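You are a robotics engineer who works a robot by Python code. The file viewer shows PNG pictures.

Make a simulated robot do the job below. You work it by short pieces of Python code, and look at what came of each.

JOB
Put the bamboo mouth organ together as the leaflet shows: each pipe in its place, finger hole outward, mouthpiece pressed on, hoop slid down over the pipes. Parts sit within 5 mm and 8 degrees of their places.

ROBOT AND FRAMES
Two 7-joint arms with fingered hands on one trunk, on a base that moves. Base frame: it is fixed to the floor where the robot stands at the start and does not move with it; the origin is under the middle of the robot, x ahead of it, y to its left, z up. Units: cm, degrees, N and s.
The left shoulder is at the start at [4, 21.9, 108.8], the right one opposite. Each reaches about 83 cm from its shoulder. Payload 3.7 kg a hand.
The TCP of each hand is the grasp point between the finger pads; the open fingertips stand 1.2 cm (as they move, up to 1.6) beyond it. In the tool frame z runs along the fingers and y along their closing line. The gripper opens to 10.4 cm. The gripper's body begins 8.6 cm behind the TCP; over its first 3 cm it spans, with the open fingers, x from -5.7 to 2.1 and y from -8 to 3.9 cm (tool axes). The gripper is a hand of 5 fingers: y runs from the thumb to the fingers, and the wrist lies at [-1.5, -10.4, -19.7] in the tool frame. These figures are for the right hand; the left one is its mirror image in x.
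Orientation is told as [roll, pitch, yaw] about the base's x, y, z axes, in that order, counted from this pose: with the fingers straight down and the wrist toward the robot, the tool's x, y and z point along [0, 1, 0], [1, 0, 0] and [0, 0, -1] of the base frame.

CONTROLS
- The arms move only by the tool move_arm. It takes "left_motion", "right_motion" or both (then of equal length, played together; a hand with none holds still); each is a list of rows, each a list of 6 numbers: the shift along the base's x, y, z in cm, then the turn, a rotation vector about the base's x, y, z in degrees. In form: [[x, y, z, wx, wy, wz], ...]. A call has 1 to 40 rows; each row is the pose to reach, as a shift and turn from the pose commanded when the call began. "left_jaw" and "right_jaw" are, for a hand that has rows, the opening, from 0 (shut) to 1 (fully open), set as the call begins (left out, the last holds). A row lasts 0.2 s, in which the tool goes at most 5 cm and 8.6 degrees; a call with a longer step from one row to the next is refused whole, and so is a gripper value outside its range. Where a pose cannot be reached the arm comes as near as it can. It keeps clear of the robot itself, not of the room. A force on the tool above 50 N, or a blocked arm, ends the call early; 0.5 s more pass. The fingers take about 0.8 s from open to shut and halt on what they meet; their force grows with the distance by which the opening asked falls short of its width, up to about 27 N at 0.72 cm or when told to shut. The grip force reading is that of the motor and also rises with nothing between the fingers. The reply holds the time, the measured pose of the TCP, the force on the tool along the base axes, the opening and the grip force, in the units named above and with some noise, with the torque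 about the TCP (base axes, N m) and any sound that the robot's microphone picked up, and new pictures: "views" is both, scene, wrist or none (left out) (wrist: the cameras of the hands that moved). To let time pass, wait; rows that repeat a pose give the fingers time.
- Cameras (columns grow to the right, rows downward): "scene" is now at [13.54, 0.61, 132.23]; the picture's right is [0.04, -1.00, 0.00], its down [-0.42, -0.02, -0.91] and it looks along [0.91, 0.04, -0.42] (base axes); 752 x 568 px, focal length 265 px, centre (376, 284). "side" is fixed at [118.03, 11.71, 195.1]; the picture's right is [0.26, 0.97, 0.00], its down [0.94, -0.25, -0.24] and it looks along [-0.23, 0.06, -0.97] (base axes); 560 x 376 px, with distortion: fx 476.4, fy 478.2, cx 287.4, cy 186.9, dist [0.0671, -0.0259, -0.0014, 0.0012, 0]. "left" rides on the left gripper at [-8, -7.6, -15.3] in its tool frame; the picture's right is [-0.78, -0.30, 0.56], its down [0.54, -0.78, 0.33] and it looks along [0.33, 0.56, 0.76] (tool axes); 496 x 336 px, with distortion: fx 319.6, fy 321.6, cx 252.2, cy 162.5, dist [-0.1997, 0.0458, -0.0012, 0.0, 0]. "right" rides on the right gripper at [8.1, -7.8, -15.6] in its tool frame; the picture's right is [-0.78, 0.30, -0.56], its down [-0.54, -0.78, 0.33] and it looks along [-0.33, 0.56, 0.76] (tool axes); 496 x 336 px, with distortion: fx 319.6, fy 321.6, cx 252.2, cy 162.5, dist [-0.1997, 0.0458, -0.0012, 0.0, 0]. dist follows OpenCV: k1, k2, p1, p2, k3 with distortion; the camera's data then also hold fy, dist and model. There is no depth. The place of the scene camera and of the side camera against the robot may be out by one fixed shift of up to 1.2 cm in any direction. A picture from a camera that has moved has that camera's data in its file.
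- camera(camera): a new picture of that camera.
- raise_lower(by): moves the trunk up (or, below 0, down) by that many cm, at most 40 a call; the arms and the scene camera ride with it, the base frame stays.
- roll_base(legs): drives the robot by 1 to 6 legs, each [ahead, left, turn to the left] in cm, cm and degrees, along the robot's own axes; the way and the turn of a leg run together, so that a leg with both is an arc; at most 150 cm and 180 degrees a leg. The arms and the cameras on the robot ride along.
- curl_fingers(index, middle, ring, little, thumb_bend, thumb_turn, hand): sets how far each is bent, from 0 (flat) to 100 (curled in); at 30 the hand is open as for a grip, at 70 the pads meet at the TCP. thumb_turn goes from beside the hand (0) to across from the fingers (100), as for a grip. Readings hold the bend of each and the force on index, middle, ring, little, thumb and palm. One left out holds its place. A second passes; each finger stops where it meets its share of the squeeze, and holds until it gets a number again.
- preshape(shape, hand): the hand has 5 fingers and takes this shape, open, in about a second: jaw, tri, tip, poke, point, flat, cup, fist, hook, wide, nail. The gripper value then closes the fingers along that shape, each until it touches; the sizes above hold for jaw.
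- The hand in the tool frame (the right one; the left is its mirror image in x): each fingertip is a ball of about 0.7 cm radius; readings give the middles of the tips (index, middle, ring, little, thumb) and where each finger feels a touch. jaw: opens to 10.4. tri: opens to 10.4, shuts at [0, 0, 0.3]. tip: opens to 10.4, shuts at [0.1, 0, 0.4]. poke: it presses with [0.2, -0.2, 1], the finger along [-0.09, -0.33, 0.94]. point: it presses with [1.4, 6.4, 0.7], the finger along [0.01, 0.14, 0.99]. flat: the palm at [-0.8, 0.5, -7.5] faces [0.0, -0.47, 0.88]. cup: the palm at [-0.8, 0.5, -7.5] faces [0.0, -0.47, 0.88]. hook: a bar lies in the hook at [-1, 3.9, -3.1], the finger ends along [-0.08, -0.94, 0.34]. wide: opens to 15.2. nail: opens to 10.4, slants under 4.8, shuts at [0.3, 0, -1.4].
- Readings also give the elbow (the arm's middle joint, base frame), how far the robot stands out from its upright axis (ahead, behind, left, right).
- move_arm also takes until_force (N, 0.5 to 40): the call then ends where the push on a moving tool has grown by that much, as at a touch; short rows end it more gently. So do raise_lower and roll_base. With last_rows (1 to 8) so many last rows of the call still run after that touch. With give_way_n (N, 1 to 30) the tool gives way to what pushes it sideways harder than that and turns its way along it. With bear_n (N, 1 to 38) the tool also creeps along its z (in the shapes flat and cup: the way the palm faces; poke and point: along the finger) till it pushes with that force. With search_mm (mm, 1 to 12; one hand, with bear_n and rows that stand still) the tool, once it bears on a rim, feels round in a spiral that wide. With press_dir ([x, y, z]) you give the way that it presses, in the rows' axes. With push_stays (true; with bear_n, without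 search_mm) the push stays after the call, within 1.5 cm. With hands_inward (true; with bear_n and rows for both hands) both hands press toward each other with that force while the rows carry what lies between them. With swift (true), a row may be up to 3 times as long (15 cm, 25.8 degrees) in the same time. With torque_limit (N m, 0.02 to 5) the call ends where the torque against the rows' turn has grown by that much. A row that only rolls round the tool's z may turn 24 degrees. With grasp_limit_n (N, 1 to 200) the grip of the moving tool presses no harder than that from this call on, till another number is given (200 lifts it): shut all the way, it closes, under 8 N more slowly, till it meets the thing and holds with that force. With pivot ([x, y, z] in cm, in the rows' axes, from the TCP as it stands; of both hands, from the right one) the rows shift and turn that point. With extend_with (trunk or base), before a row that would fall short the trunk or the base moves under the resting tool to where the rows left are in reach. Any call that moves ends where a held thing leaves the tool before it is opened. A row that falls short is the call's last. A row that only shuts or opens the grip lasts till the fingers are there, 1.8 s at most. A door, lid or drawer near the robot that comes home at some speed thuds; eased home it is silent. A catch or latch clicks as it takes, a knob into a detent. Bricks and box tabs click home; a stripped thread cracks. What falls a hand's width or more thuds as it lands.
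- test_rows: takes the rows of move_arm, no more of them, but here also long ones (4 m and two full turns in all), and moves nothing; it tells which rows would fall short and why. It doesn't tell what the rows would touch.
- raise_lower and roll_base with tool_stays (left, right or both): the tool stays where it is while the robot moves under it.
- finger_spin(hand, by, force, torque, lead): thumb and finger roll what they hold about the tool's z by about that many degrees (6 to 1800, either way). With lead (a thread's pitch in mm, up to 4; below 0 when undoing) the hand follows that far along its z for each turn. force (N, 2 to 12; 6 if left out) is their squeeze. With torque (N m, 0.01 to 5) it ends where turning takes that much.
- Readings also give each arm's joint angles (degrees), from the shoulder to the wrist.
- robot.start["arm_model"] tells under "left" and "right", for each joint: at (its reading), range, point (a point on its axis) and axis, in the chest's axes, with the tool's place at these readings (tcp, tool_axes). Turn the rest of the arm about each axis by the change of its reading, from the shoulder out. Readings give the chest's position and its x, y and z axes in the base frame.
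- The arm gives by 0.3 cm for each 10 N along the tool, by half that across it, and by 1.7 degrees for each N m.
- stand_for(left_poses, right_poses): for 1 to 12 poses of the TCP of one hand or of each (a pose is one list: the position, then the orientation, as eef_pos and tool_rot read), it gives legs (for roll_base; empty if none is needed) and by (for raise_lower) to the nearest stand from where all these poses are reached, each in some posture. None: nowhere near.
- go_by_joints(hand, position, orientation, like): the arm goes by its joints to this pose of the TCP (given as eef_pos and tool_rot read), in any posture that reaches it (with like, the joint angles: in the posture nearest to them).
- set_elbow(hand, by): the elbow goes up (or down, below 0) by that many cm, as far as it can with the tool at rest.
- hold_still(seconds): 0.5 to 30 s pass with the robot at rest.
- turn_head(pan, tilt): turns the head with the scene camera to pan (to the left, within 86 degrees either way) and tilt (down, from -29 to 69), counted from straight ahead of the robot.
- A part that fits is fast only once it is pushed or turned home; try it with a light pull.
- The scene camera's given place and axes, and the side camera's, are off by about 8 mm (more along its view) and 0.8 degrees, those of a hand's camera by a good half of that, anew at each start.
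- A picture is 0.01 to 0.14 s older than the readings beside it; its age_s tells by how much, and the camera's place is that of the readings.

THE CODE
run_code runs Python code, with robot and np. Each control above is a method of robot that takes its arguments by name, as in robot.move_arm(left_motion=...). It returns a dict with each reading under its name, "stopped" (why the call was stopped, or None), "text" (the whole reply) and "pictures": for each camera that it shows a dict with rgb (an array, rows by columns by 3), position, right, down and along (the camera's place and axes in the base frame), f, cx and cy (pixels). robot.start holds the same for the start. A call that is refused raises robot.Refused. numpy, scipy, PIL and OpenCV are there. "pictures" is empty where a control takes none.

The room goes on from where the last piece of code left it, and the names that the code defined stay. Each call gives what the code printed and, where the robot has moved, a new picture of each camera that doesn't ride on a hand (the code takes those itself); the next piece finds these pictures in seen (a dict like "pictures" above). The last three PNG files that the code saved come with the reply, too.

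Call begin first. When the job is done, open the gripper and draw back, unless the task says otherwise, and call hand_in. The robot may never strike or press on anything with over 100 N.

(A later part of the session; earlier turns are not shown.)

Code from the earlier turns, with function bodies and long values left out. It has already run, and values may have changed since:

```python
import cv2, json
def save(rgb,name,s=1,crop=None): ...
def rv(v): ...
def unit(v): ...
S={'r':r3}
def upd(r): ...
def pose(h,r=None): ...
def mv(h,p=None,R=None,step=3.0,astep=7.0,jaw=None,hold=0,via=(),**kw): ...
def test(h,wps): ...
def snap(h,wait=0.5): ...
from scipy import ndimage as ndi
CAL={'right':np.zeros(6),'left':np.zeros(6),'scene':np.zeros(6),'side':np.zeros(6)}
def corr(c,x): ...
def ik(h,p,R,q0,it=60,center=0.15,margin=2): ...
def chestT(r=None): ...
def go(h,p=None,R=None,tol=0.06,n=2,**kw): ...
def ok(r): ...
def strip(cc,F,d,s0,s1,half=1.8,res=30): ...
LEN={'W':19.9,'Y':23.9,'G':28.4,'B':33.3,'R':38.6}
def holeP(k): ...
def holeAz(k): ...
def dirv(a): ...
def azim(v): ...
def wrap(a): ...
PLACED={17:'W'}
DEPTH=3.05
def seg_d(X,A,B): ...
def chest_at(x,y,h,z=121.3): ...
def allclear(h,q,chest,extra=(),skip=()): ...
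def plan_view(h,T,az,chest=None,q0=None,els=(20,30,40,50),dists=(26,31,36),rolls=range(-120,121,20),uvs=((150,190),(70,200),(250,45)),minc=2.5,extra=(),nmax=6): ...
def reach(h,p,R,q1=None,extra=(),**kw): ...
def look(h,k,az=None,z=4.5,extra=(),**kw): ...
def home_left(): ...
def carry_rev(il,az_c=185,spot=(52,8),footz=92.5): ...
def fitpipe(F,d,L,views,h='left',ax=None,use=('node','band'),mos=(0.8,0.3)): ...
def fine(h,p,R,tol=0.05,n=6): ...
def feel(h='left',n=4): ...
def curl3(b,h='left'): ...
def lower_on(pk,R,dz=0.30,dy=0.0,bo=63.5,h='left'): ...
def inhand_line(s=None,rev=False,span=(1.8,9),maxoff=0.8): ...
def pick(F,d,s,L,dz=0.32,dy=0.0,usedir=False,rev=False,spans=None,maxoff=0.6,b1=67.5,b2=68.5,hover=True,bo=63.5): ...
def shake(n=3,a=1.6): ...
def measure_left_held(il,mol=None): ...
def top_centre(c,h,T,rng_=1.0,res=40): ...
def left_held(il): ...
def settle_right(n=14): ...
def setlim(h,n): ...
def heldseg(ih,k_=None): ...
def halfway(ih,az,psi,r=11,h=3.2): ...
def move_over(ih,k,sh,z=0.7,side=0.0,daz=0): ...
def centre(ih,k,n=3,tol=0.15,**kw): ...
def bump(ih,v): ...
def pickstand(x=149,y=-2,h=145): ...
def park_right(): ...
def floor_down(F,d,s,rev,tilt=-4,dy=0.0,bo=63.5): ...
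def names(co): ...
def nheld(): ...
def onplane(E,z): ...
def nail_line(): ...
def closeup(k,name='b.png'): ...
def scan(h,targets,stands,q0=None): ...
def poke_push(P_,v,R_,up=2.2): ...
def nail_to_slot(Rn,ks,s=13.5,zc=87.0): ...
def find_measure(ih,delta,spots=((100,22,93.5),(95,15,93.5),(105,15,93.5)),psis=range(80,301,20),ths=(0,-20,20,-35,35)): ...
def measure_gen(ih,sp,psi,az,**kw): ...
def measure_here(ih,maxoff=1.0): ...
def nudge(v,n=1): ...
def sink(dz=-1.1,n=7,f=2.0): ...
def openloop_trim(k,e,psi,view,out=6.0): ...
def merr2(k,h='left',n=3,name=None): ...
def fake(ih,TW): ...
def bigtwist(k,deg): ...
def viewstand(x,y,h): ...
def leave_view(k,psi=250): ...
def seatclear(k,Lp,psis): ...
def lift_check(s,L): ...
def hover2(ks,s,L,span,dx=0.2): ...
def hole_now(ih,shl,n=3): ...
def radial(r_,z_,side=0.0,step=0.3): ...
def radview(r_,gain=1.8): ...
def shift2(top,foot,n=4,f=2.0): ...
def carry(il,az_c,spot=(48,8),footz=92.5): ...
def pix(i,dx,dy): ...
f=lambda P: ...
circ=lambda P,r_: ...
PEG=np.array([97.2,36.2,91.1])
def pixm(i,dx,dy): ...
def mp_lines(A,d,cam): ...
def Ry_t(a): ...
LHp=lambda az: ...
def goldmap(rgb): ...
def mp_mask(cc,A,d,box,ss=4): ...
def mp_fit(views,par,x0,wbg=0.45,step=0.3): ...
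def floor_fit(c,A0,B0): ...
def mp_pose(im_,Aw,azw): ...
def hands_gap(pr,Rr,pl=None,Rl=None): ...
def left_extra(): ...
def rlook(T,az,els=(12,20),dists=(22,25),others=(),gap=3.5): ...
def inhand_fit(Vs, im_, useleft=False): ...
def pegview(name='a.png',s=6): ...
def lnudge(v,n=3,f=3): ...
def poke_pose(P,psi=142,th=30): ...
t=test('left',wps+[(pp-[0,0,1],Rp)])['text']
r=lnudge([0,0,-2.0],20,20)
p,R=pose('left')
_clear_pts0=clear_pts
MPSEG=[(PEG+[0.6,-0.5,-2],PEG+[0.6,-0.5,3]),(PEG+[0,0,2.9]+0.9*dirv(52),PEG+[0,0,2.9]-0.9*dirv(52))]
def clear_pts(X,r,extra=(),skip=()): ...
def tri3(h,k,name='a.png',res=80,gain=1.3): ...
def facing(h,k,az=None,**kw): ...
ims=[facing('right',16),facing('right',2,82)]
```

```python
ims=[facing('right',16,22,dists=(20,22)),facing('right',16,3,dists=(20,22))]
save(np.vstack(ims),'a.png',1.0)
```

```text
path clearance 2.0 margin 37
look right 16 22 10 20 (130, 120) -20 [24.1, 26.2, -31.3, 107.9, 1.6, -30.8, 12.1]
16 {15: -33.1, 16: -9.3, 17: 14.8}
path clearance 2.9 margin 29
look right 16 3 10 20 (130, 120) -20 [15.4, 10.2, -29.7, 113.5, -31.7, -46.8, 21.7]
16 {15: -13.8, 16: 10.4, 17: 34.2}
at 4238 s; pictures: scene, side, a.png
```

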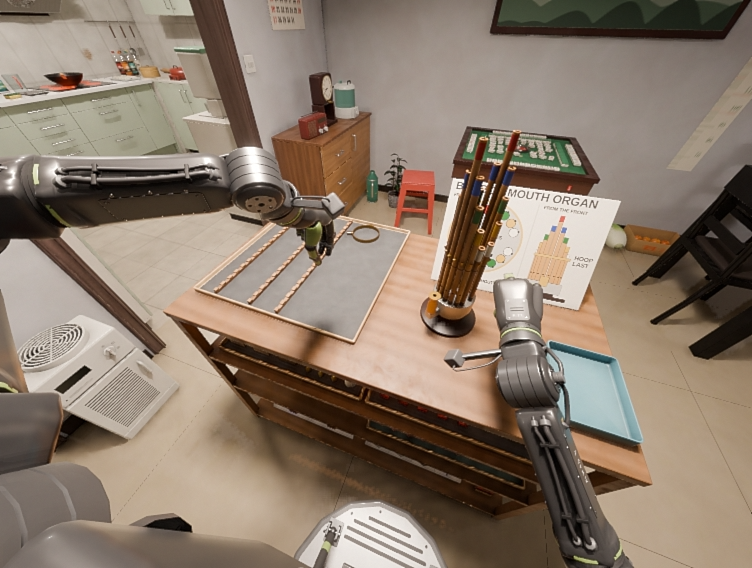

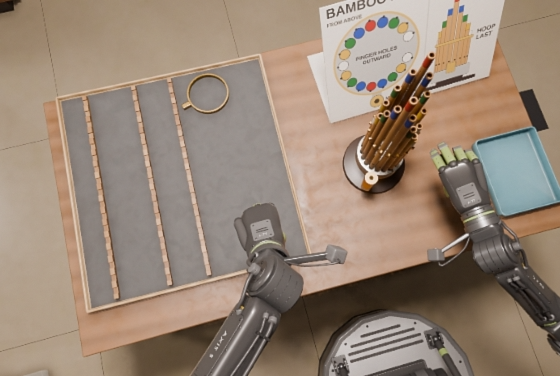

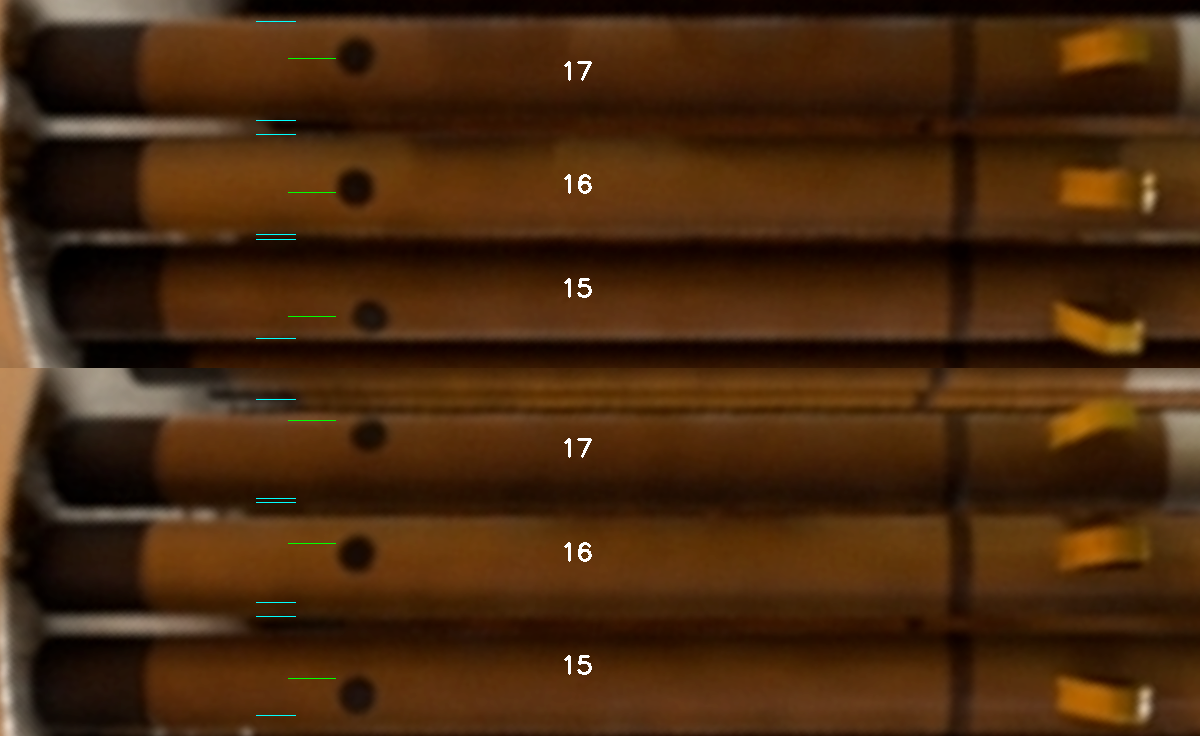

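```python
def frame_from(a1,b1,a2,b2):
    def fr(a,b): a=unit(a);b=unit(np.array(b,float)-(np.array(b,float)@a)*a);return np.stack([a,b,np.cross(a,b)],1)
    return fr(a2,b2)@fr(a1,b1).T
def rub_pose(h,k,gap,side=0,zh=1.9,pitch=12,roll=0,yaw=0,tip=(0.18,0.47,0.46)):
    m=1 if h=='right' else -1;rad_=dirv(holeAz(k));f=-dirv(holeAz(k)+yaw)*np.cos(np.radians(pitch))-np.array([0,0,np.sin(np.radians(pitch))])
    R_=rv(f*roll)@frame_from([-0.09*m,-0.33,0.94],[8.1*m,-7.8,-15.6],f,[0,0,1])
    C=holeP(k)+(0.62+0.7+gap)*rad_+side*dirv(holeAz(k)+90)+[0,0,zh]
    return C-R_@np.array([tip[0]*m,tip[1],tip[2]]),R_
o,A=chestT()
for pitch in (5,20,35):
  for roll in (-60,-30,0,30,60):
    p_,R_=rub_pose('right',16,0,pitch=pitch,roll=roll);q,e,mg=ik('right',A.T@(p_-o),A.T@R_,S['r']['right_joint angles'])
    cam=p_+R_@[8.1,-7.8,-15.6]-holeP(16)
    print(pitch,roll,round(e,2),int(mg),np.round(q).astype(int).tolist(),'table',round(float(allclear('right',q,(o,A))['table']),1),'cam az',round(azim(cam)),'el',round(float(np.degrees(np.arctan2(cam[2]-3.85,np.linalg.norm(cam[:2]))))))
```

```text
5 -60 3.58 2 [22, -21, -37, 65, -87, -84, 170] table 4.6 cam az 329 el 18
5 -30 3.91 2 [23, -21, -34, 79, -62, -89, 170] table 5.4 cam az 342 el 37
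5 0 4.69 2 [25, -21, -24, 91, -38, -92, 170] table 6.6 cam az 11 el 47
5 30 0.0 40 [81, 17, -95, 91, 53, -72, -105] table 6.7 cam az 40 el 39
5 60 0.0 49 [79, 30, -94, 94, 66, -45, -104] table 6.8 cam az 55 el 21
20 -60 0.01 3 [29, -20, -45, 60, -73, -94, 165] table 4.5 cam az 323 el 28
20 -30 1.06 2 [35, -21, -39, 68, -50, -103, 170] table 6.0 cam az 333 el 50
20 0 3.85 2 [36, -21, -24, 80, -32, -107, 170] table 7.2 cam az 9 el 62
20 30 0.0 34 [85, 12, -95, 77, 74, -77, -119] table 7.4 cam az 50 el 52
20 60 0.0 47 [79, 24, -87, 82, 86, -59, -117] table 7.6 cam az 61 el 31
35 -60 0.01 2 [32, -21, -43, 63, -66, -99, 148] table 6.4 cam az 314 el 36
35 -30 0.22 2 [47, -21, -43, 57, -34, -113, 167] table 7.1 cam az 314 el 60
35 0 3.93 2 [46, -21, -24, 65, -24, -113, 170] table 7.0 cam az 5 el 78
35 30 0.0 26 [86, 3, -94, 57, 88, -87, -134] table 8.0 cam az 69 el 63
35 60 0.0 38 [79, 15, -81, 63, 96, -77, -125] table 8.0 cam az 72 el 39
at 4238 s; pictures: none, as the robot has not moved
```

```python
def RH(az,pitch):
    z=-dirv(az)*np.cos(np.radians(pitch))-np.array([0,0,np.sin(np.radians(pitch))]);x=unit(np.array([0,0,1.])-z[2]*z);return np.stack([x,np.cross(z,x),z],1)
def rub_pose(k,gap,azw,pitch,side=0,zh=1.9,tip=(0.18,0.47,0.46)):
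    R_=RH(azw,pitch);C=holeP(k)+(0.62+0.7+gap)*dirv(holeAz(k))+side*dirv(holeAz(k)+90)+[0,0,zh]
    return C-R_@np.array(tip),R_
for st in [None,(152,25,175),(150,18,170)]:
  ch=chestT() if st is None else chest_at(*st,z=121);o,A=ch
  for azw in (5,15,25):
    p_,R_=rub_pose(16,0,azw,15);q,e,mg=ik('right',A.T@(p_-o),A.T@R_,[30,20,-40,105,-20,-40,-40])
    cam=p_+R_@[8.1,-7.8,-15.6]-holeP(16)
    print(st,azw,round(e,2),int(mg),np.round(q).astype(int).tolist(),'table',round(float(allclear('right',q,ch)['table']),1),'cam az',round(azim(cam)),'el',round(float(np.degrees(np.arctan2(cam[2]-3.85,np.linalg.norm(cam[:2]))))))
```

```text
None 5 0.0 10 [23, -13, -44, 76, 111, 83, -22] table 4.5 cam az 336 el 30
None 15 0.0 15 [18, -8, -43, 85, 115, 73, -28] table 4.5 cam az 346 el 30
None 25 0.0 16 [13, -6, -36, 93, -61, -58, 143] table 4.5 cam az 355 el 30
(152, 25, 175) 5 0.0 21 [10, -2, -32, 98, 116, 67, -35] table 4.5 cam az 336 el 30
(152, 25, 175) 15 0.0 20 [4, -3, -23, 104, -57, -51, 134] table 4.5 cam az 346 el 30
(152, 25, 175) 25 0.0 21 [2, -2, -17, 107, -41, -39, 119] table 4.5 cam az 355 el 30
(150, 18, 170) 5 0.0 20 [5, -3, -23, 103, -60, -54, 137] table 4.5 cam az 336 el 30
(150, 18, 170) 15 0.0 21 [2, -2, -16, 107, -46, -42, 123] table 4.5 cam az 346 el 30
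(150, 18, 170) 25 0.0 21 [0, -1, -9, 109, -22, -33, 101] table 4.5 cam az 355 el 30
at 4238 s; pictures: none, as the robot has not moved
```

```python
upd(robot.preshape(shape='poke',hand='right'));tipR=np.array(S['r']['right_fingertips'][0]);print(tipR)
k=16;rad=dirv(holeAz(k));tn=dirv(holeAz(k)+90)
p1,R1=rub_pose(16,4,22,15,tip=tipR);p2,_=rub_pose(16,0.6,22,15,tip=tipR)
o,A=chestT();q1=ik('right',A.T@(p1-o),A.T@R1,[13,-6,-36,93,-61,-58,143])[0]
assert reach('right',p1,R1,q1)
t=test('right',[(p2,R1),(p2-1.2*rad,R1)])['text'];print(t);assert t.startswith('every')
r=mv('right',p2,R1,step=0.5,until_force=2.5,hold=1);assert not r['stopped'];print(fine('right',p2,R1),S['r']['right_joint angles'],S['r']['right_elbow'])
im0=tri3('right',16,None);save(im0,'a.png',1.0);save(S['c']['rgb'],'b.png',1.8)
```

```text
[ 0.35 -0.12  0.35]
joint path clearance -0.6 every row is in reach
joint path clearance -0.3 every row is in reach
joint path clearance 0.5 every row is in reach
joint path clearance -0.9 every row is in reach
joint path clearance 0.5 every row is in reach
Traceback (most recent call last):
  File "code453", line 5, in <module>
    assert reach('right',p1,R1,q1)
           ~~~~~^^^^^^^^^^^^^^^^^^
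AssertionError
at 4240 s; pictures: scene, side
```

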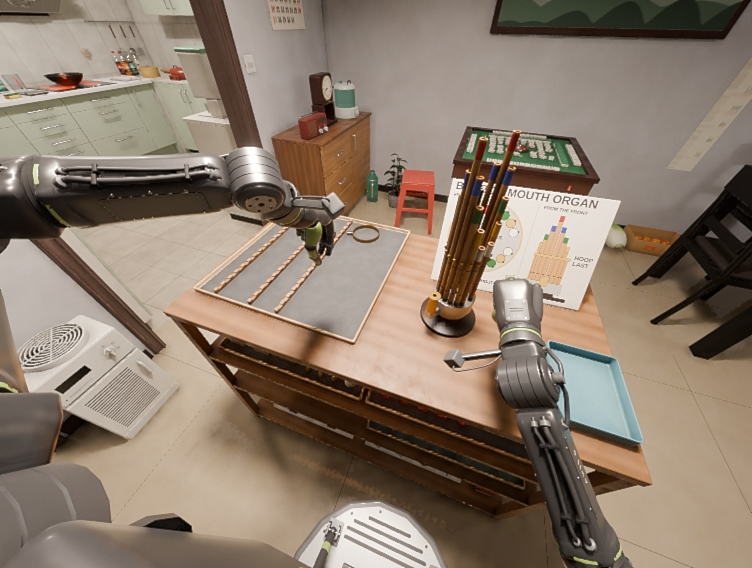

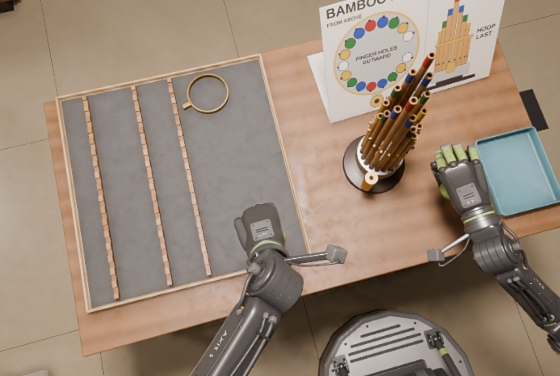

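```python
upd(robot.hold_still(seconds=0.8));tipR=np.array(S['r']['right_fingertips'][0]);print(S['r']['right_fingertips'])
p1,R1=rub_pose(16,8,22,15,tip=tipR,zh=3);p2,_=rub_pose(16,0.6,22,15,tip=tipR)
o,A=chestT();q1=ik('right',A.T@(p1-o),A.T@R1,[13,-6,-36,93,-61,-58,143])[0]
assert reach('right',p1,R1,q1)
t=test('right',[(p2,R1),(p2-1.2*rad,R1)])['text'];print(t);assert t.startswith('every')
r=mv('right',p2,R1,step=0.5,until_force=2.5,hold=1);assert not r['stopped'];print(fine('right',p2,R1),S['r']['right_joint angles'],S['r']['right_elbow'])
im0=tri3('right',16,None);save(im0,'a.png',1.0);save(S['c']['rgb'],'b.png',1.8)
```

```text
[[0.25, 0.05, 0.28], [-0.88, -0.32, -4.75], [-2.52, -0.75, -5.56], [-3.68, -0.93, -6.23], [0.55, -0.26, -4.16]]
path clearance 3.1 margin 2
every row is in reach
right fingertips at the last pose, as now bent (base frame): [[96.3, 41.5, 93.5], [101.1, 43.1, 93.9], [102.4, 43.3, 92.4], [103.3, 43.5, 91.4], [100.2, 42.9, 95.1]]
[ 0.06 -0.06 -0.09] [17.6, -0.7, -45.1, 92.5, -58.1, -68.6, 149.4] [139.46, 60.8, 91.29]
16 {15: -6.3, 16: 18.4, 17: 42.3}
at 4249 s; pictures: scene, side, a.png, b.png
```

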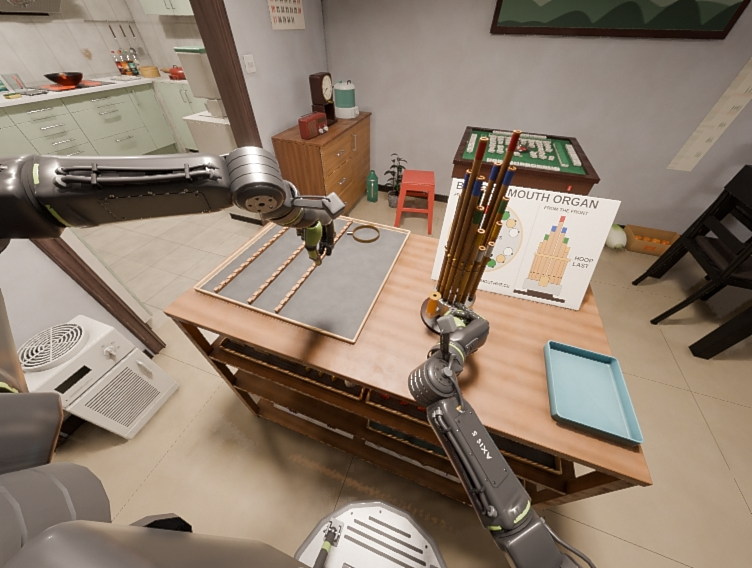

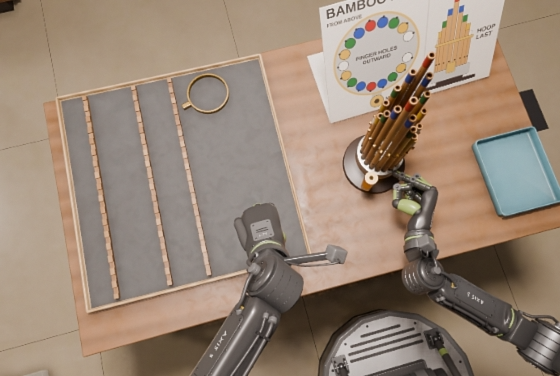

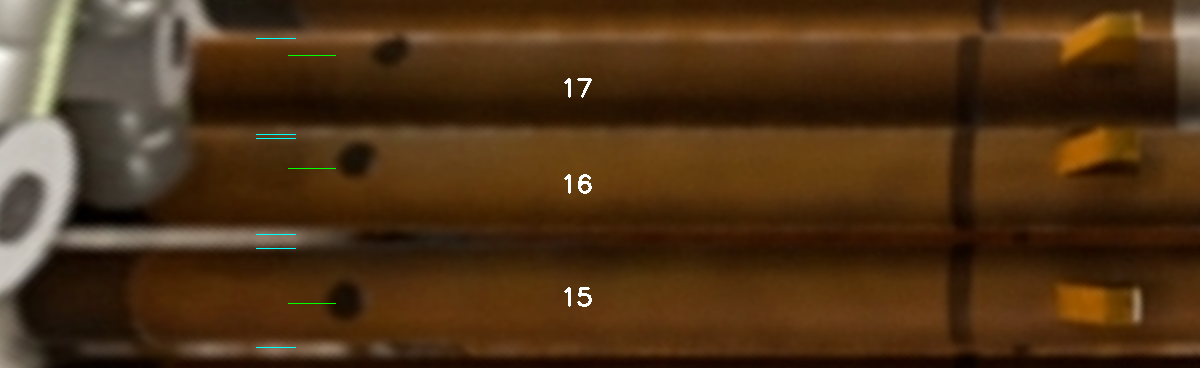

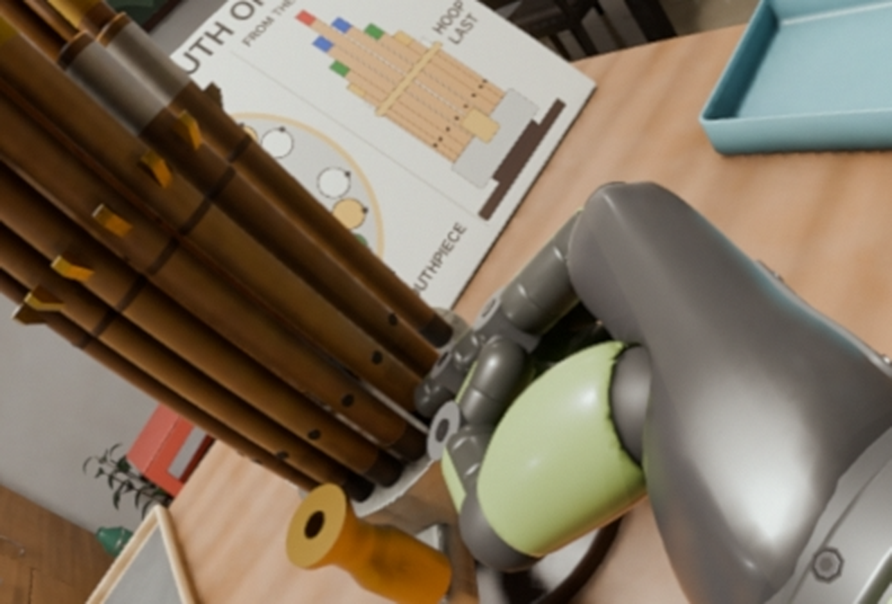

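```python
def hole_offs(h,k,ks,c=None,res=80):
    c=c or snap(h);cc=corr(c,CAL[h]);out={}
    for j in ks:
        P=holeP(j)+0.62*dirv(holeAz(j))+[0,0,3.85];im,n,v,D=strip(cc,P,np.array([0,0,1.]),-0.7,0.7,0.6,res)
        g=np.log(im[...,0].astype(float)+8);dog=ndi.gaussian_filter(g,9)-ndi.gaussian_filter(g,(9,26))
        i0,j0=np.unravel_index(np.argmin(dog[10:-10,15:-15]),dog[10:-10,15:-15].shape);i0+=10;j0+=15
        bg=0.5*(g[:,max(0,j0-34):max(1,j0-24)].mean(1)+g[:,min(j0+24,g.shape[1]-2):j0+34].mean(1));w=np.clip(bg[:,None]-g-0.25,0,None)
        yy,xx=np.mgrid[:g.shape[0],:g.shape[1]];w*=((yy-i0)**2+(xx-j0)**2<26**2)
        lat=(w*yy).sum()/w.sum()/res-0.6;th=wrap(holeAz(j)-azim(cc['position']-holeP(j)))
        out[j]=(lat*(n@dirv(azim(cc['position']-holeP(j))+90)),np.cos(np.radians(th)))
    return out
def rel16(n=2):
    v=[]
    for i in range(n):
        o_=hole_offs('right',16,(15,16,17));v.append([np.degrees((o_[j][0]-o_[15][0])/0.62/o_[j][1])-0.8 for j in (16,17)])
    return np.round(np.mean(v,0),1)
def rstep(v,f=2.5):
    r=upd(robot.move_arm(right_motion=[[float(v[0]),float(v[1]),float(v[2]),0,0,0]]*2,until_force=f));p,R=pose('right')
    C=p+R@tipR-holeP(16);print('rad %.2f tan %.2f z %.2f'%(C@rad,C@tn,C[2]),'f',r['right_finger forces'][0],r['stopped'] and 'STOP',rel16());return r
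print(rel16(3))
rstep(0.15*tn-0.3*rad)
for i in range(7):
    r=rstep(-0.1*rad)
    if r['right_finger forces'][0]>0.5 or r['stopped']: break
save(tri3('right',16,None),'a.png',1.0)
```

```text
[7.  3.2]
rad 1.59 tan -0.01 z 1.77 f 0.0 None [8.5 5.6]
rad 1.59 tan 0.04 z 1.88 f 0.1 None [8.  4.9]
rad 1.38 tan -0.02 z 2.02 f 1.9 None [11.6  5.2]
16 {15: -6.1, 16: 18.7, 17: 42.8}
at 4258 s; pictures: scene, side, a.png
```

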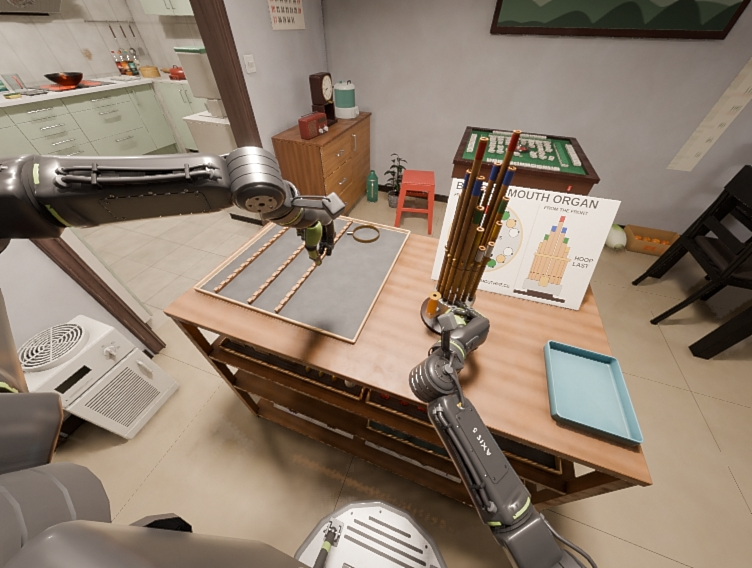

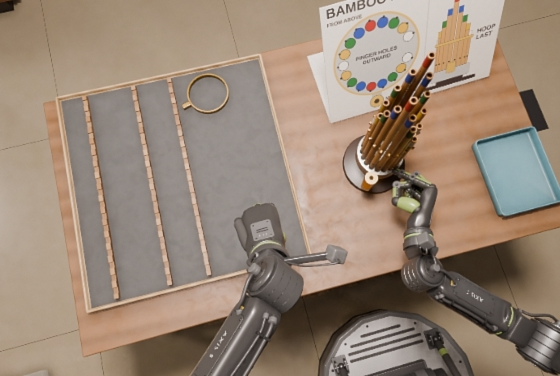

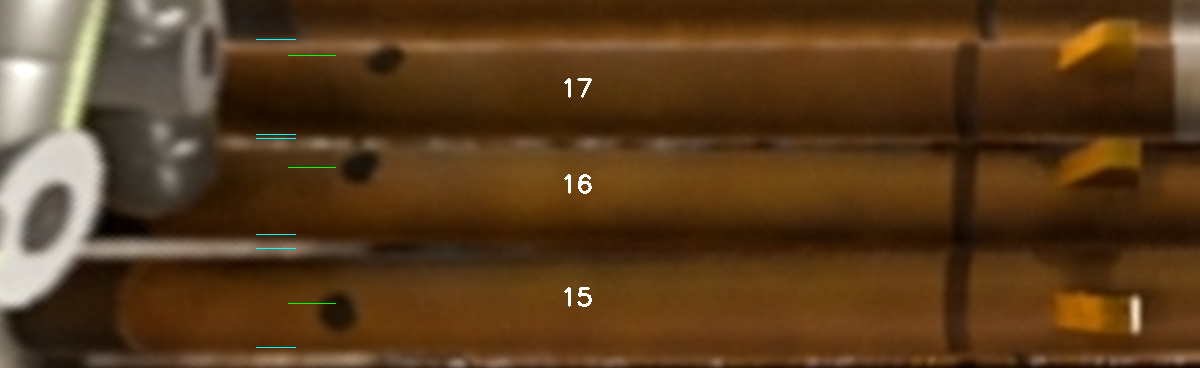

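```python
for i in range(8):
    r=rstep(-0.04*tn+[0,0,-0.02]);e=rel16()[0]
    if e<4.0 or r['right_finger forces'][0]<0.3: break
save(tri3('right',16,None),'a.png',1.0)
```

```text
rad 1.39 tan -0.02 z 2.00 f 1.2 None [ 6.  12.5]
rad 1.38 tan -0.12 z 2.06 f 0.1 None [9.3 6.2]
16 {15: -6.2, 16: 18.6, 17: 42.7}
at 4264 s; pictures: scene, side, a.png
```

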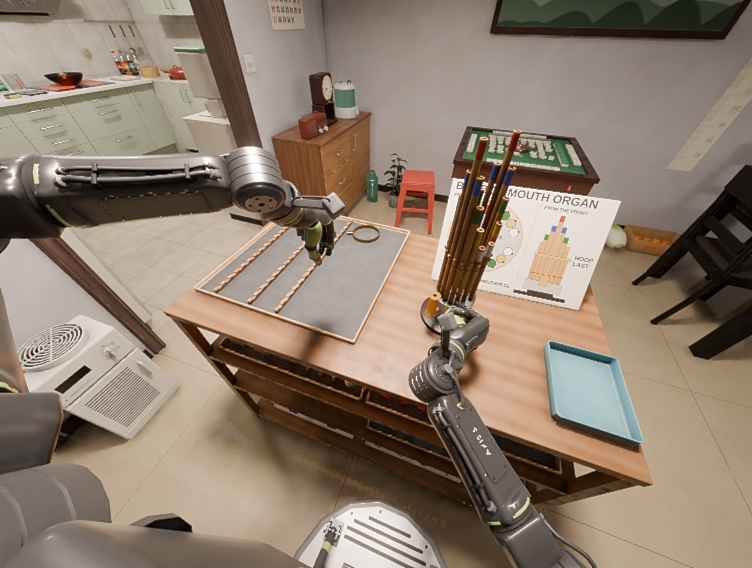

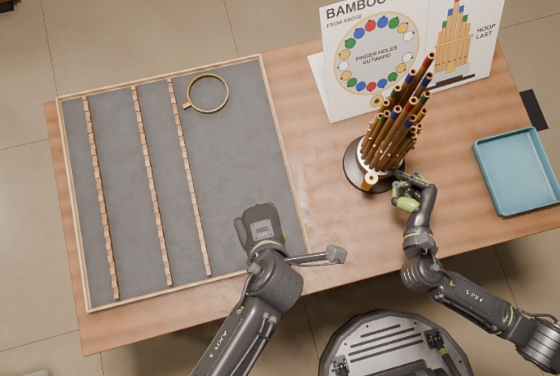

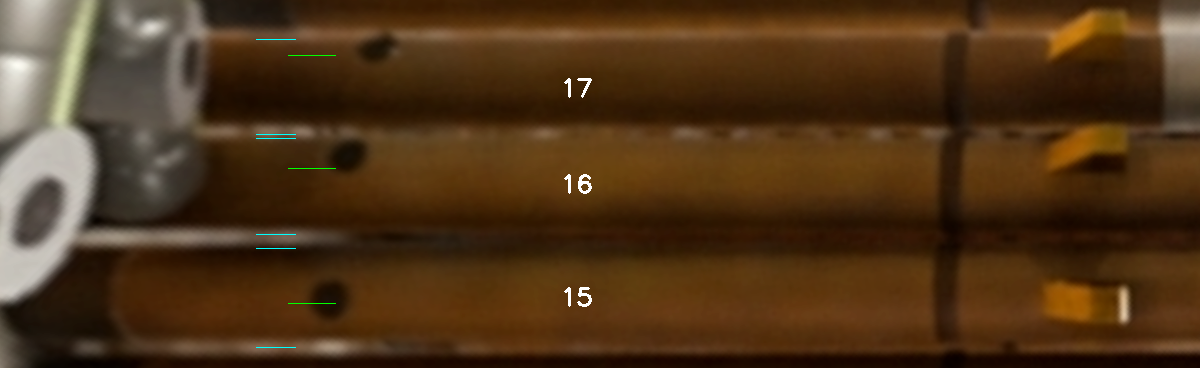

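```python
rstep(0.25*rad);rstep(0.42*tn+[0,0,-0.15]);rstep(0*tn)
for i in range(9):
    r=rstep(-0.06*rad)
    if r['right_finger forces'][0]>0.8 or r['stopped']: break
im1=tri3('right',16,None)
for i in range(6):
    r=rstep(-0.04*tn-0.01*rad+[0,0,-0.02]);e=rel16()[0]
    if e<3.5 or r['right_finger forces'][0]<0.3: break
save(np.vstack([im1,tri3('right',16,None)]),'a.png',1.0)
```

```text
rad 1.89 tan 0.03 z 1.73 f 0.0 None [12.5  5.3]
rad 1.74 tan 0.30 z 1.65 f 0.0 None [12.  4.]
rad 1.73 tan 0.27 z 1.65 f 0.0 None [11.5  3.8]
rad 1.80 tan 0.40 z 1.71 f 0.1 None [12.5  4.4]
rad 1.81 tan 0.39 z 1.72 f 0.0 None [12.3  4. ]
rad 1.63 tan 0.44 z 1.60 f 0.0 None [11.8  5.1]
rad 1.46 tan 0.42 z 1.66 f 0.0 None [11.5  3.8]
rad 1.44 tan 0.45 z 1.64 f 0.0 None [11.7  3.9]
rad 1.31 tan 0.46 z 1.75 f 0.0 None [13.4  7.4]
rad 1.33 tan 0.42 z 1.66 f 0.1 None [10.6  5.8]
rad 1.33 tan 0.39 z 1.68 f 0.5 None [5.8 7. ]
rad 1.32 tan 0.37 z 1.68 f 0.3 None [6.3 5.1]
16 {15: -7.2, 16: 17.7, 17: 41.9}
rad 1.12 tan 0.31 z 1.65 f 1.4 None [ 5.5 13.8]
rad 1.11 tan 0.29 z 1.66 f 1.8 None [ 5.7 14.4]
rad 1.12 tan 0.32 z 1.66 f 1.2 None [ 6.1 11.6]
rad 1.12 tan 0.31 z 1.64 f 1.0 None [ 5.8 15.1]
rad 1.27 tan 0.15 z 1.75 f 1.2 None [13.2  9.5]
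rad 1.29 tan 0.35 z 1.72 f 1.1 None [9.5 9.7]
16 {15: -6.3, 16: 18.5, 17: 42.6}
at 4302 s; pictures: scene, side, a.png
```

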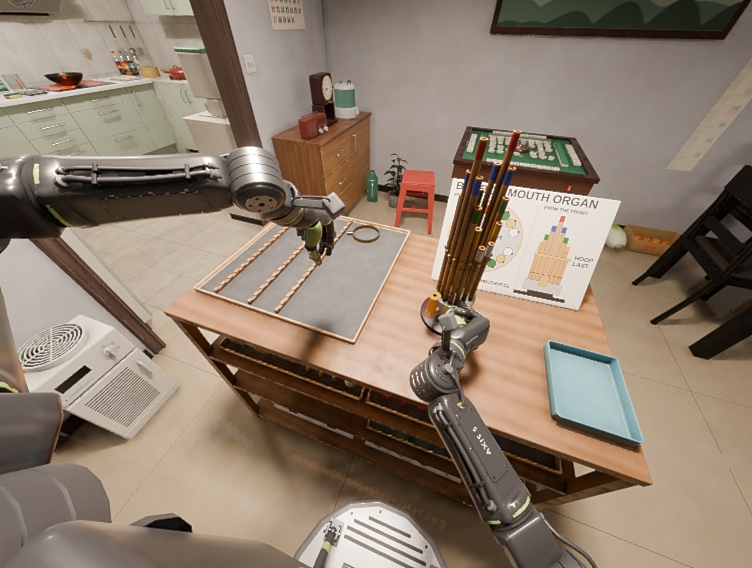

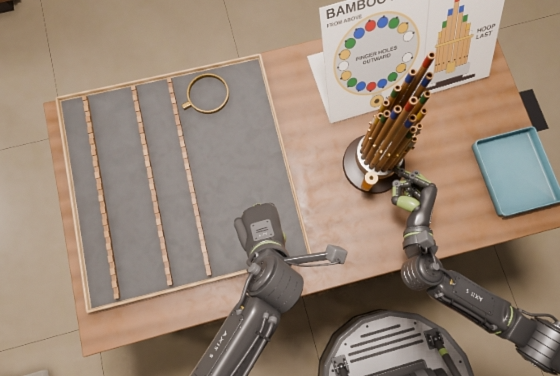

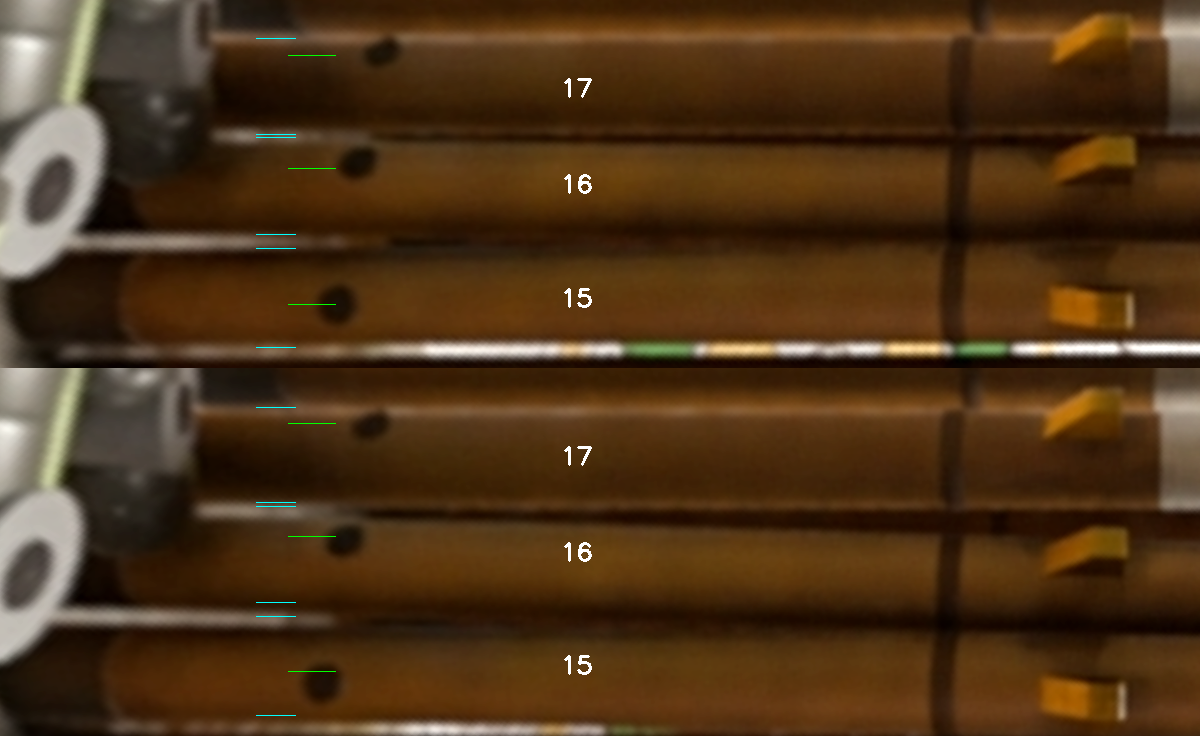

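```python
rstep(0.3*rad);rstep(0.4*rad+0.1*tn);rstep(0.5*rad)
im2=tri3('right',16,None);save(np.vstack([im0,im2]),'a.png',1.0)
```

```text
rad 1.45 tan 0.38 z 1.55 f 0.1 None [14.8  7.9]
rad 1.89 tan 0.33 z 1.56 f 0.0 None [13.7  3.2]
rad 2.30 tan 0.24 z 1.65 f 0.1 None [14.6  6. ]
16 {15: -7.6, 16: 17.0, 17: 40.9}
at 4308 s; pictures: scene, side, a.png
```

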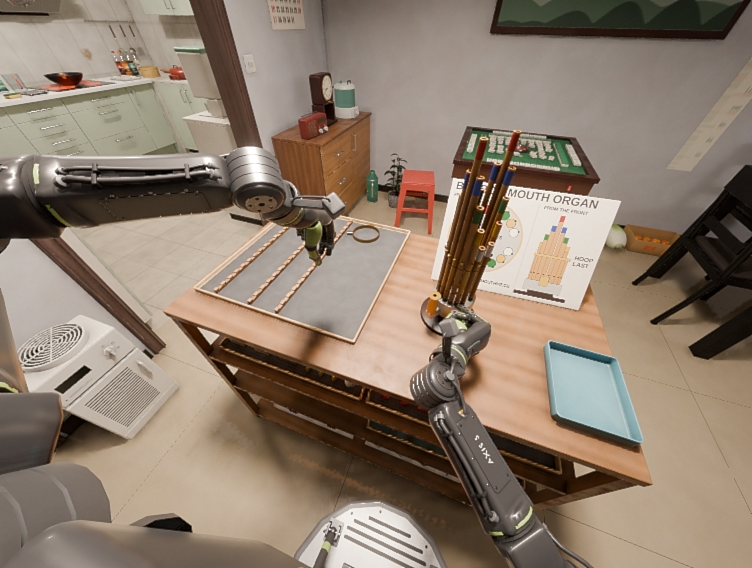

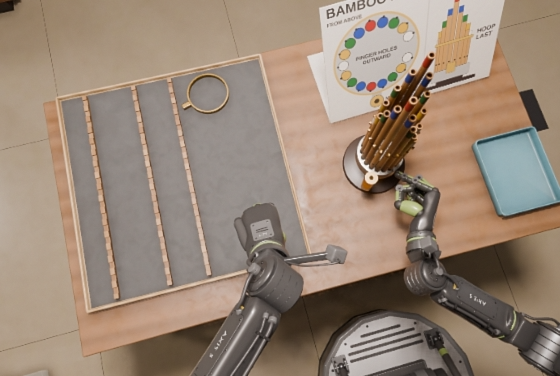

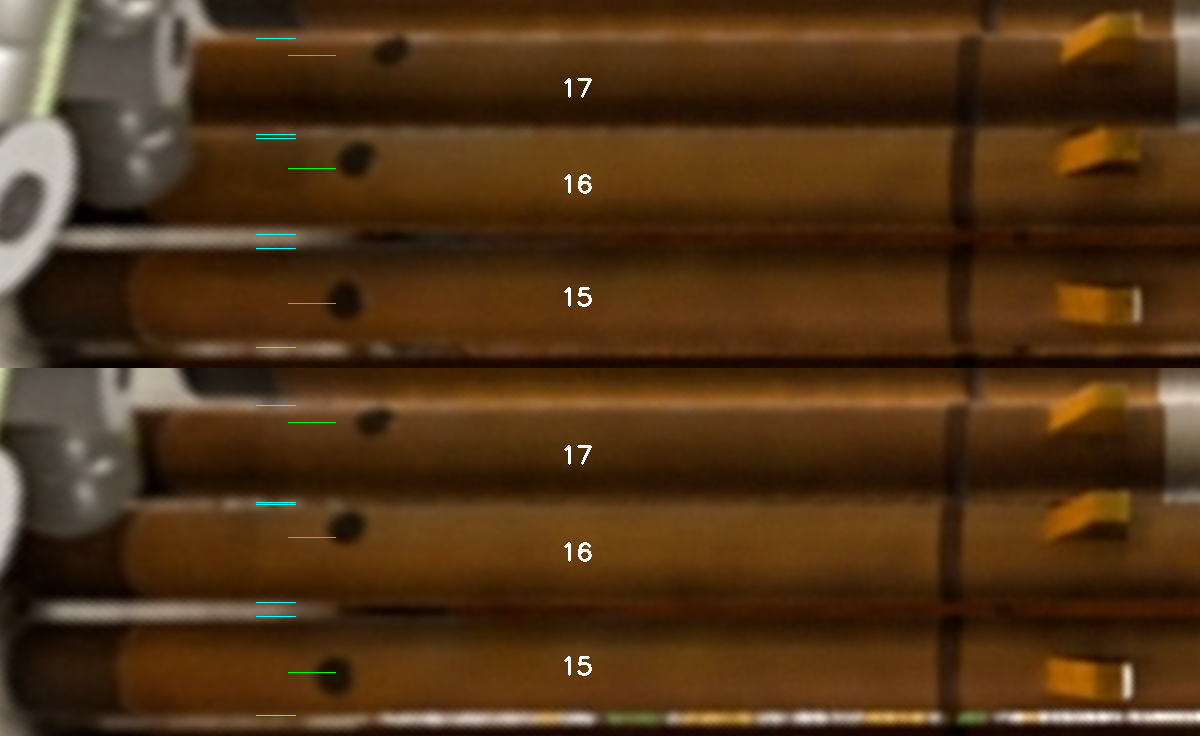

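```python
p,R=pose('right');ok(go('right',p+7*rad+[0,0,4],R,tol=1))
upd(robot.preshape(shape='tip',hand='right'));upd(robot.move_arm(right_motion=[[0]*6]*4,right_jaw=0.24,grasp_limit_n=3));print(S['r']['right_fingertips'],S['r']['right_bend'],S['r']['right_opening'])
top16=holeP(16)+[0,0,LEN['Y']-DEPTH];o,A=chestT()
def tip_pts(p_,R_,op=1.3):
    P=[([0.2,op+0.7,0.4],0.75),([0,-op-0.7,0.3],0.8),([0.6,op+1.9,-1.5],1.0),([1.0,3.6,-4.5],1.2),([-1.1,2.9,-4.5],1.2),([-1.0,1.0,-3.6],1.0),([-3.0,2.5,-5],1.3),([-4.8,1.5,-5.5],1.3),([0,-op-2.2,-2.5],1.2),([0.3,-4.5,-6],2.0),([0.5,0,-8.5],2.2),([-3.8,0,-8.5],2.2),([-1.5,-3.5,-11],4.0),([8.1,-7.8,-15.6],2.6)]
    return p_+np.array([a for a,r in P])@R_.T,np.array([r for a,r in P])
for pit in (35,45,55):
  for az in (66,74,82,90):
    R_=RH(az,pit);p_=top16-[0,0,1.1]-R_@[0.1,0,0.35];X,r_=tip_pts(p_,R_)
    cl={j:(seg_d(X,holeP(j),holeP(j)+[0,0,LEN[PLACED[j]]-DEPTH])-r_-0.62).min() for j in PLACED if j!=16};js=sorted(cl,key=cl.get)[:3]
    q,e,mg=ik('right',A.T@(p_-o),A.T@R_,[90,50,-90,100,60,-50,30])
    print(pit,az,{j:round(float(cl[j]),2) for j in js},round(e,1),int(mg),np.round(q).astype(int).tolist())
for az in (340,348,355):
    o_=plan_view('left',holeP(16)+[0,0,7],az,els=(10,20),dists=(24,28),rolls=range(-140,141,20),uvs=((150,190),(70,200),(250,45)),nmax=3)
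    print(az,[(x['el'],x['dist'],x['uv'],x['roll'],int(x['mg']),round(float(x['c']),1)) for x in o_])
```

```text
[[0.03, 1.84, 0.46], [-0.88, -0.41, -4.71], [-2.52, -0.72, -5.58], [-3.56, -0.74, -6.21], [0.03, -2.08, 0.31]] [61.0, 93.0, 95.0, 96.0, 59.0, 100.0] 2.73
35 66 {2: 0.32, 15: 0.51, 3: 1.54} 0.0 37 [64, 31, -56, 107, 32, -66, 110]
35 74 {2: 0.23, 15: 0.69, 3: 1.3} 0.0 40 [68, 35, -61, 104, 42, -56, 103]
35 82 {2: 0.33, 3: 0.86, 15: 0.87} 0.0 44 [73, 38, -66, 99, 55, -46, 92]
35 90 {3: 0.21, 2: 0.25, 15: 1.04} 0.0 50 [76, 38, -69, 94, 72, -40, 75]
45 66 {2: 0.38, 15: 0.52, 3: 1.47} 0.0 40 [76, 30, -66, 103, 39, -72, 109]
45 74 {2: 0.39, 15: 0.7, 3: 1.15} 0.0 42 [77, 33, -67, 101, 47, -63, 100]
45 82 {2: 0.57, 3: 0.58, 15: 0.88} 0.0 46 [79, 35, -69, 97, 57, -55, 89]
45 90 {3: 0.13, 2: 0.41, 15: 1.04} 0.0 51 [81, 36, -71, 93, 70, -50, 75]
55 66 {2: 0.48, 15: 0.52, 3: 1.3} 0.0 38 [86, 28, -74, 99, 47, -77, 107]
55 74 {2: 0.6, 15: 0.7, 3: 0.83} 0.0 45 [86, 30, -74, 97, 53, -70, 97]
55 82 {3: 0.47, 2: 0.84, 15: 0.88} 0.0 49 [86, 31, -73, 95, 59, -64, 86]
55 90 {3: 0.3, 2: 0.77, 15: 1.04} 0.0 53 [86, 32, -73, 91, 68, -59, 73]
340 [(10, 24, (250, 45), 40, 31, 3.8), (10, 24, (250, 45), 60, 30, 3.6), (20, 24, (250, 45), 40, 34, 3.8)]
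348 [(10, 24, (250, 45), 40, 29, 3.9), (20, 24, (250, 45), 40, 32, 4.3), (10, 24, (250, 45), 60, 29, 4.0)]
355 [(20, 24, (250, 45), 40, 31, 4.6), (10, 24, (250, 45), 60, 26, 4.3), (10, 24, (250, 45), 40, 28, 4.1)]
at 4312 s; pictures: scene, side
```

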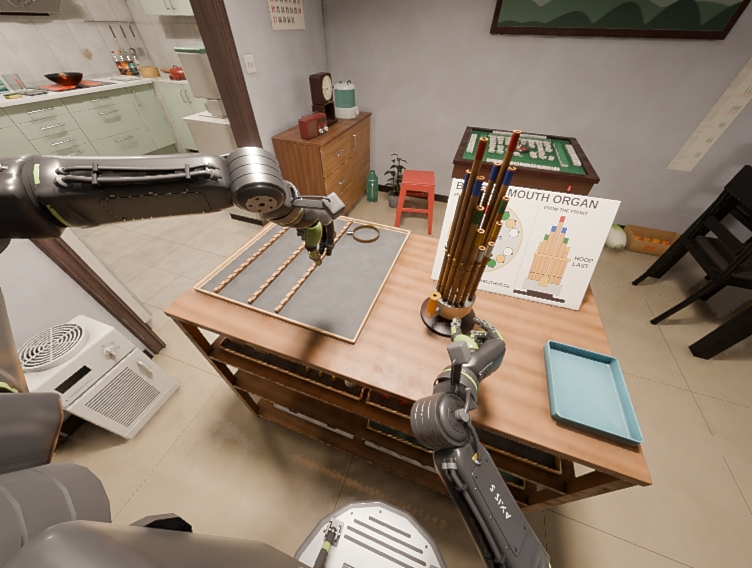

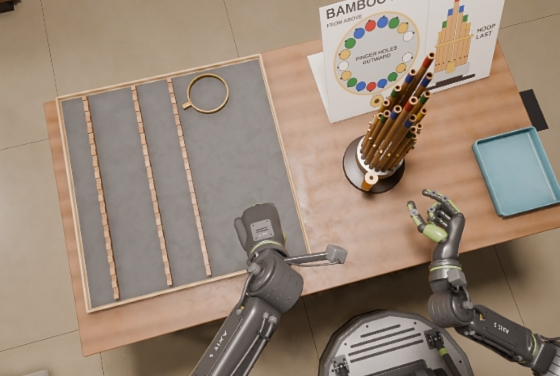

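```python
import inspect
print(top16)
print(pose('right'),pose('left'))
```

```text
        if c>min(minc,c0-0.2) and e<0.3:
            t=test(h,wps)['text'].split('\n')[0]
            if t.startswith('every'):
                print('path clearance %.1f margin %.0f'%(c,mg))
                if dry: return True
                ok(go(h,p,R,via=wps[:1],tol=tol,step=step,astep=astep,n=1));return True
    return False

[ 95.48  41.54 112.52]
(array([104.78,  44.02,  97.05]), array([[-0.24, -0.37, -0.9 ],
       [-0.09,  0.93, -0.36],
       [ 0.97, -0.  , -0.26]])) (array([104.55,  12.14, 105.17]), array([[ 0.01, -1.  ,  0.  ],
       [-1.  , -0.01,  0.  ],
       [-0.  , -0.  , -1.  ]]))
at 4312 s; pictures: none, as the robot has not moved
```

```python
c=robot.camera(camera='scene')['pictures']['scene'];c2=robot.camera(camera='side')['pictures']['side']
from PIL import Image
Image.fromarray(c['rgb']).save('a.png');Image.fromarray(c2['rgb']).resize((1120,752)).save('b.png')
print(S['r']['text'])
```

```text
t: 4312.0
left_eef_pos: [104.55, 12.14, 105.17]
left_tool_rot: [-0.1, 0.1, -179.2]
left_contact_force: [0.8, 0.7, -0.3]
left_mean force: [-0.04, 0.26, -0.1]
left_torque: [-0.04, 0.0, 0.01]
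left_opening: 1.88
left_grasp_force: 0.0
left_shape: fingers
left_bend: [63.0, 63.0, 100.0, 100.0, 62.0, 100.0]
left_finger forces: [0.0, 0.0, 0.0, 0.1, 0.1, 0.0]
left_fingertips: [[-0.6, 1.57, 0.42], [1.11, 1.62, 0.35], [2.51, -0.95, -6.17], [3.59, -0.89, -6.7], [0.05, -1.6, 0.3]]
left_joint angles: [116.0, 63.6, -114.2, 113.8, 69.8, -61.7, 56.5]
left_elbow: [136.87, -8.98, 127.49]
right_eef_pos: [104.78, 44.02, 97.05]
right_tool_rot: [75.1, 0.2, 112.0]
right_contact_force: [0.0, -0.2, 0.2]
right_mean force: [0.12, -0.06, -0.03]
right_torque: [0.01, 0.01, 0.02]
right_opening: 2.73
right_grasp_force: 0.0
right_shape: tip
right_bend: [61.0, 93.0, 95.0, 96.0, 59.0, 100.0]
right_finger forces: [0.1, 0.1, 0.0, 0.0, 0.0, 0.0]
right_fingertips: [[0.03, 1.84, 0.46], [-0.88, -0.41, -4.71], [-2.52, -0.72, -5.58], [-3.56, -0.74, -6.21], [0.03, -2.08, 0.31]]
right_joint angles: [8.8, 2.9, -47.0, 111.9, -59.5, -75.2, 140.3]
right_elbow: [144.26, 62.64, 90.06]
right joints allow a turn about the tool's z of: [30.0, -360.0]
trunk travel left (down, up): [-44.8, 2.3]
robot x, y, heading: [154.74, 41.04, -179.1]
stands out: [55.9, 30.8, 57.0, 29.2]
chest position: [154.5, 40.64, 121.2]
chest axes: [[-0.9999, -0.0115, -0.0015], [0.0115, -0.9999, -0.0016], [-0.0015, -0.0016, 1.0]]
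head pan, tilt: [20.0, 44.9]
stops so far: 1
at 4312 s; pictures: a.png, b.png
```

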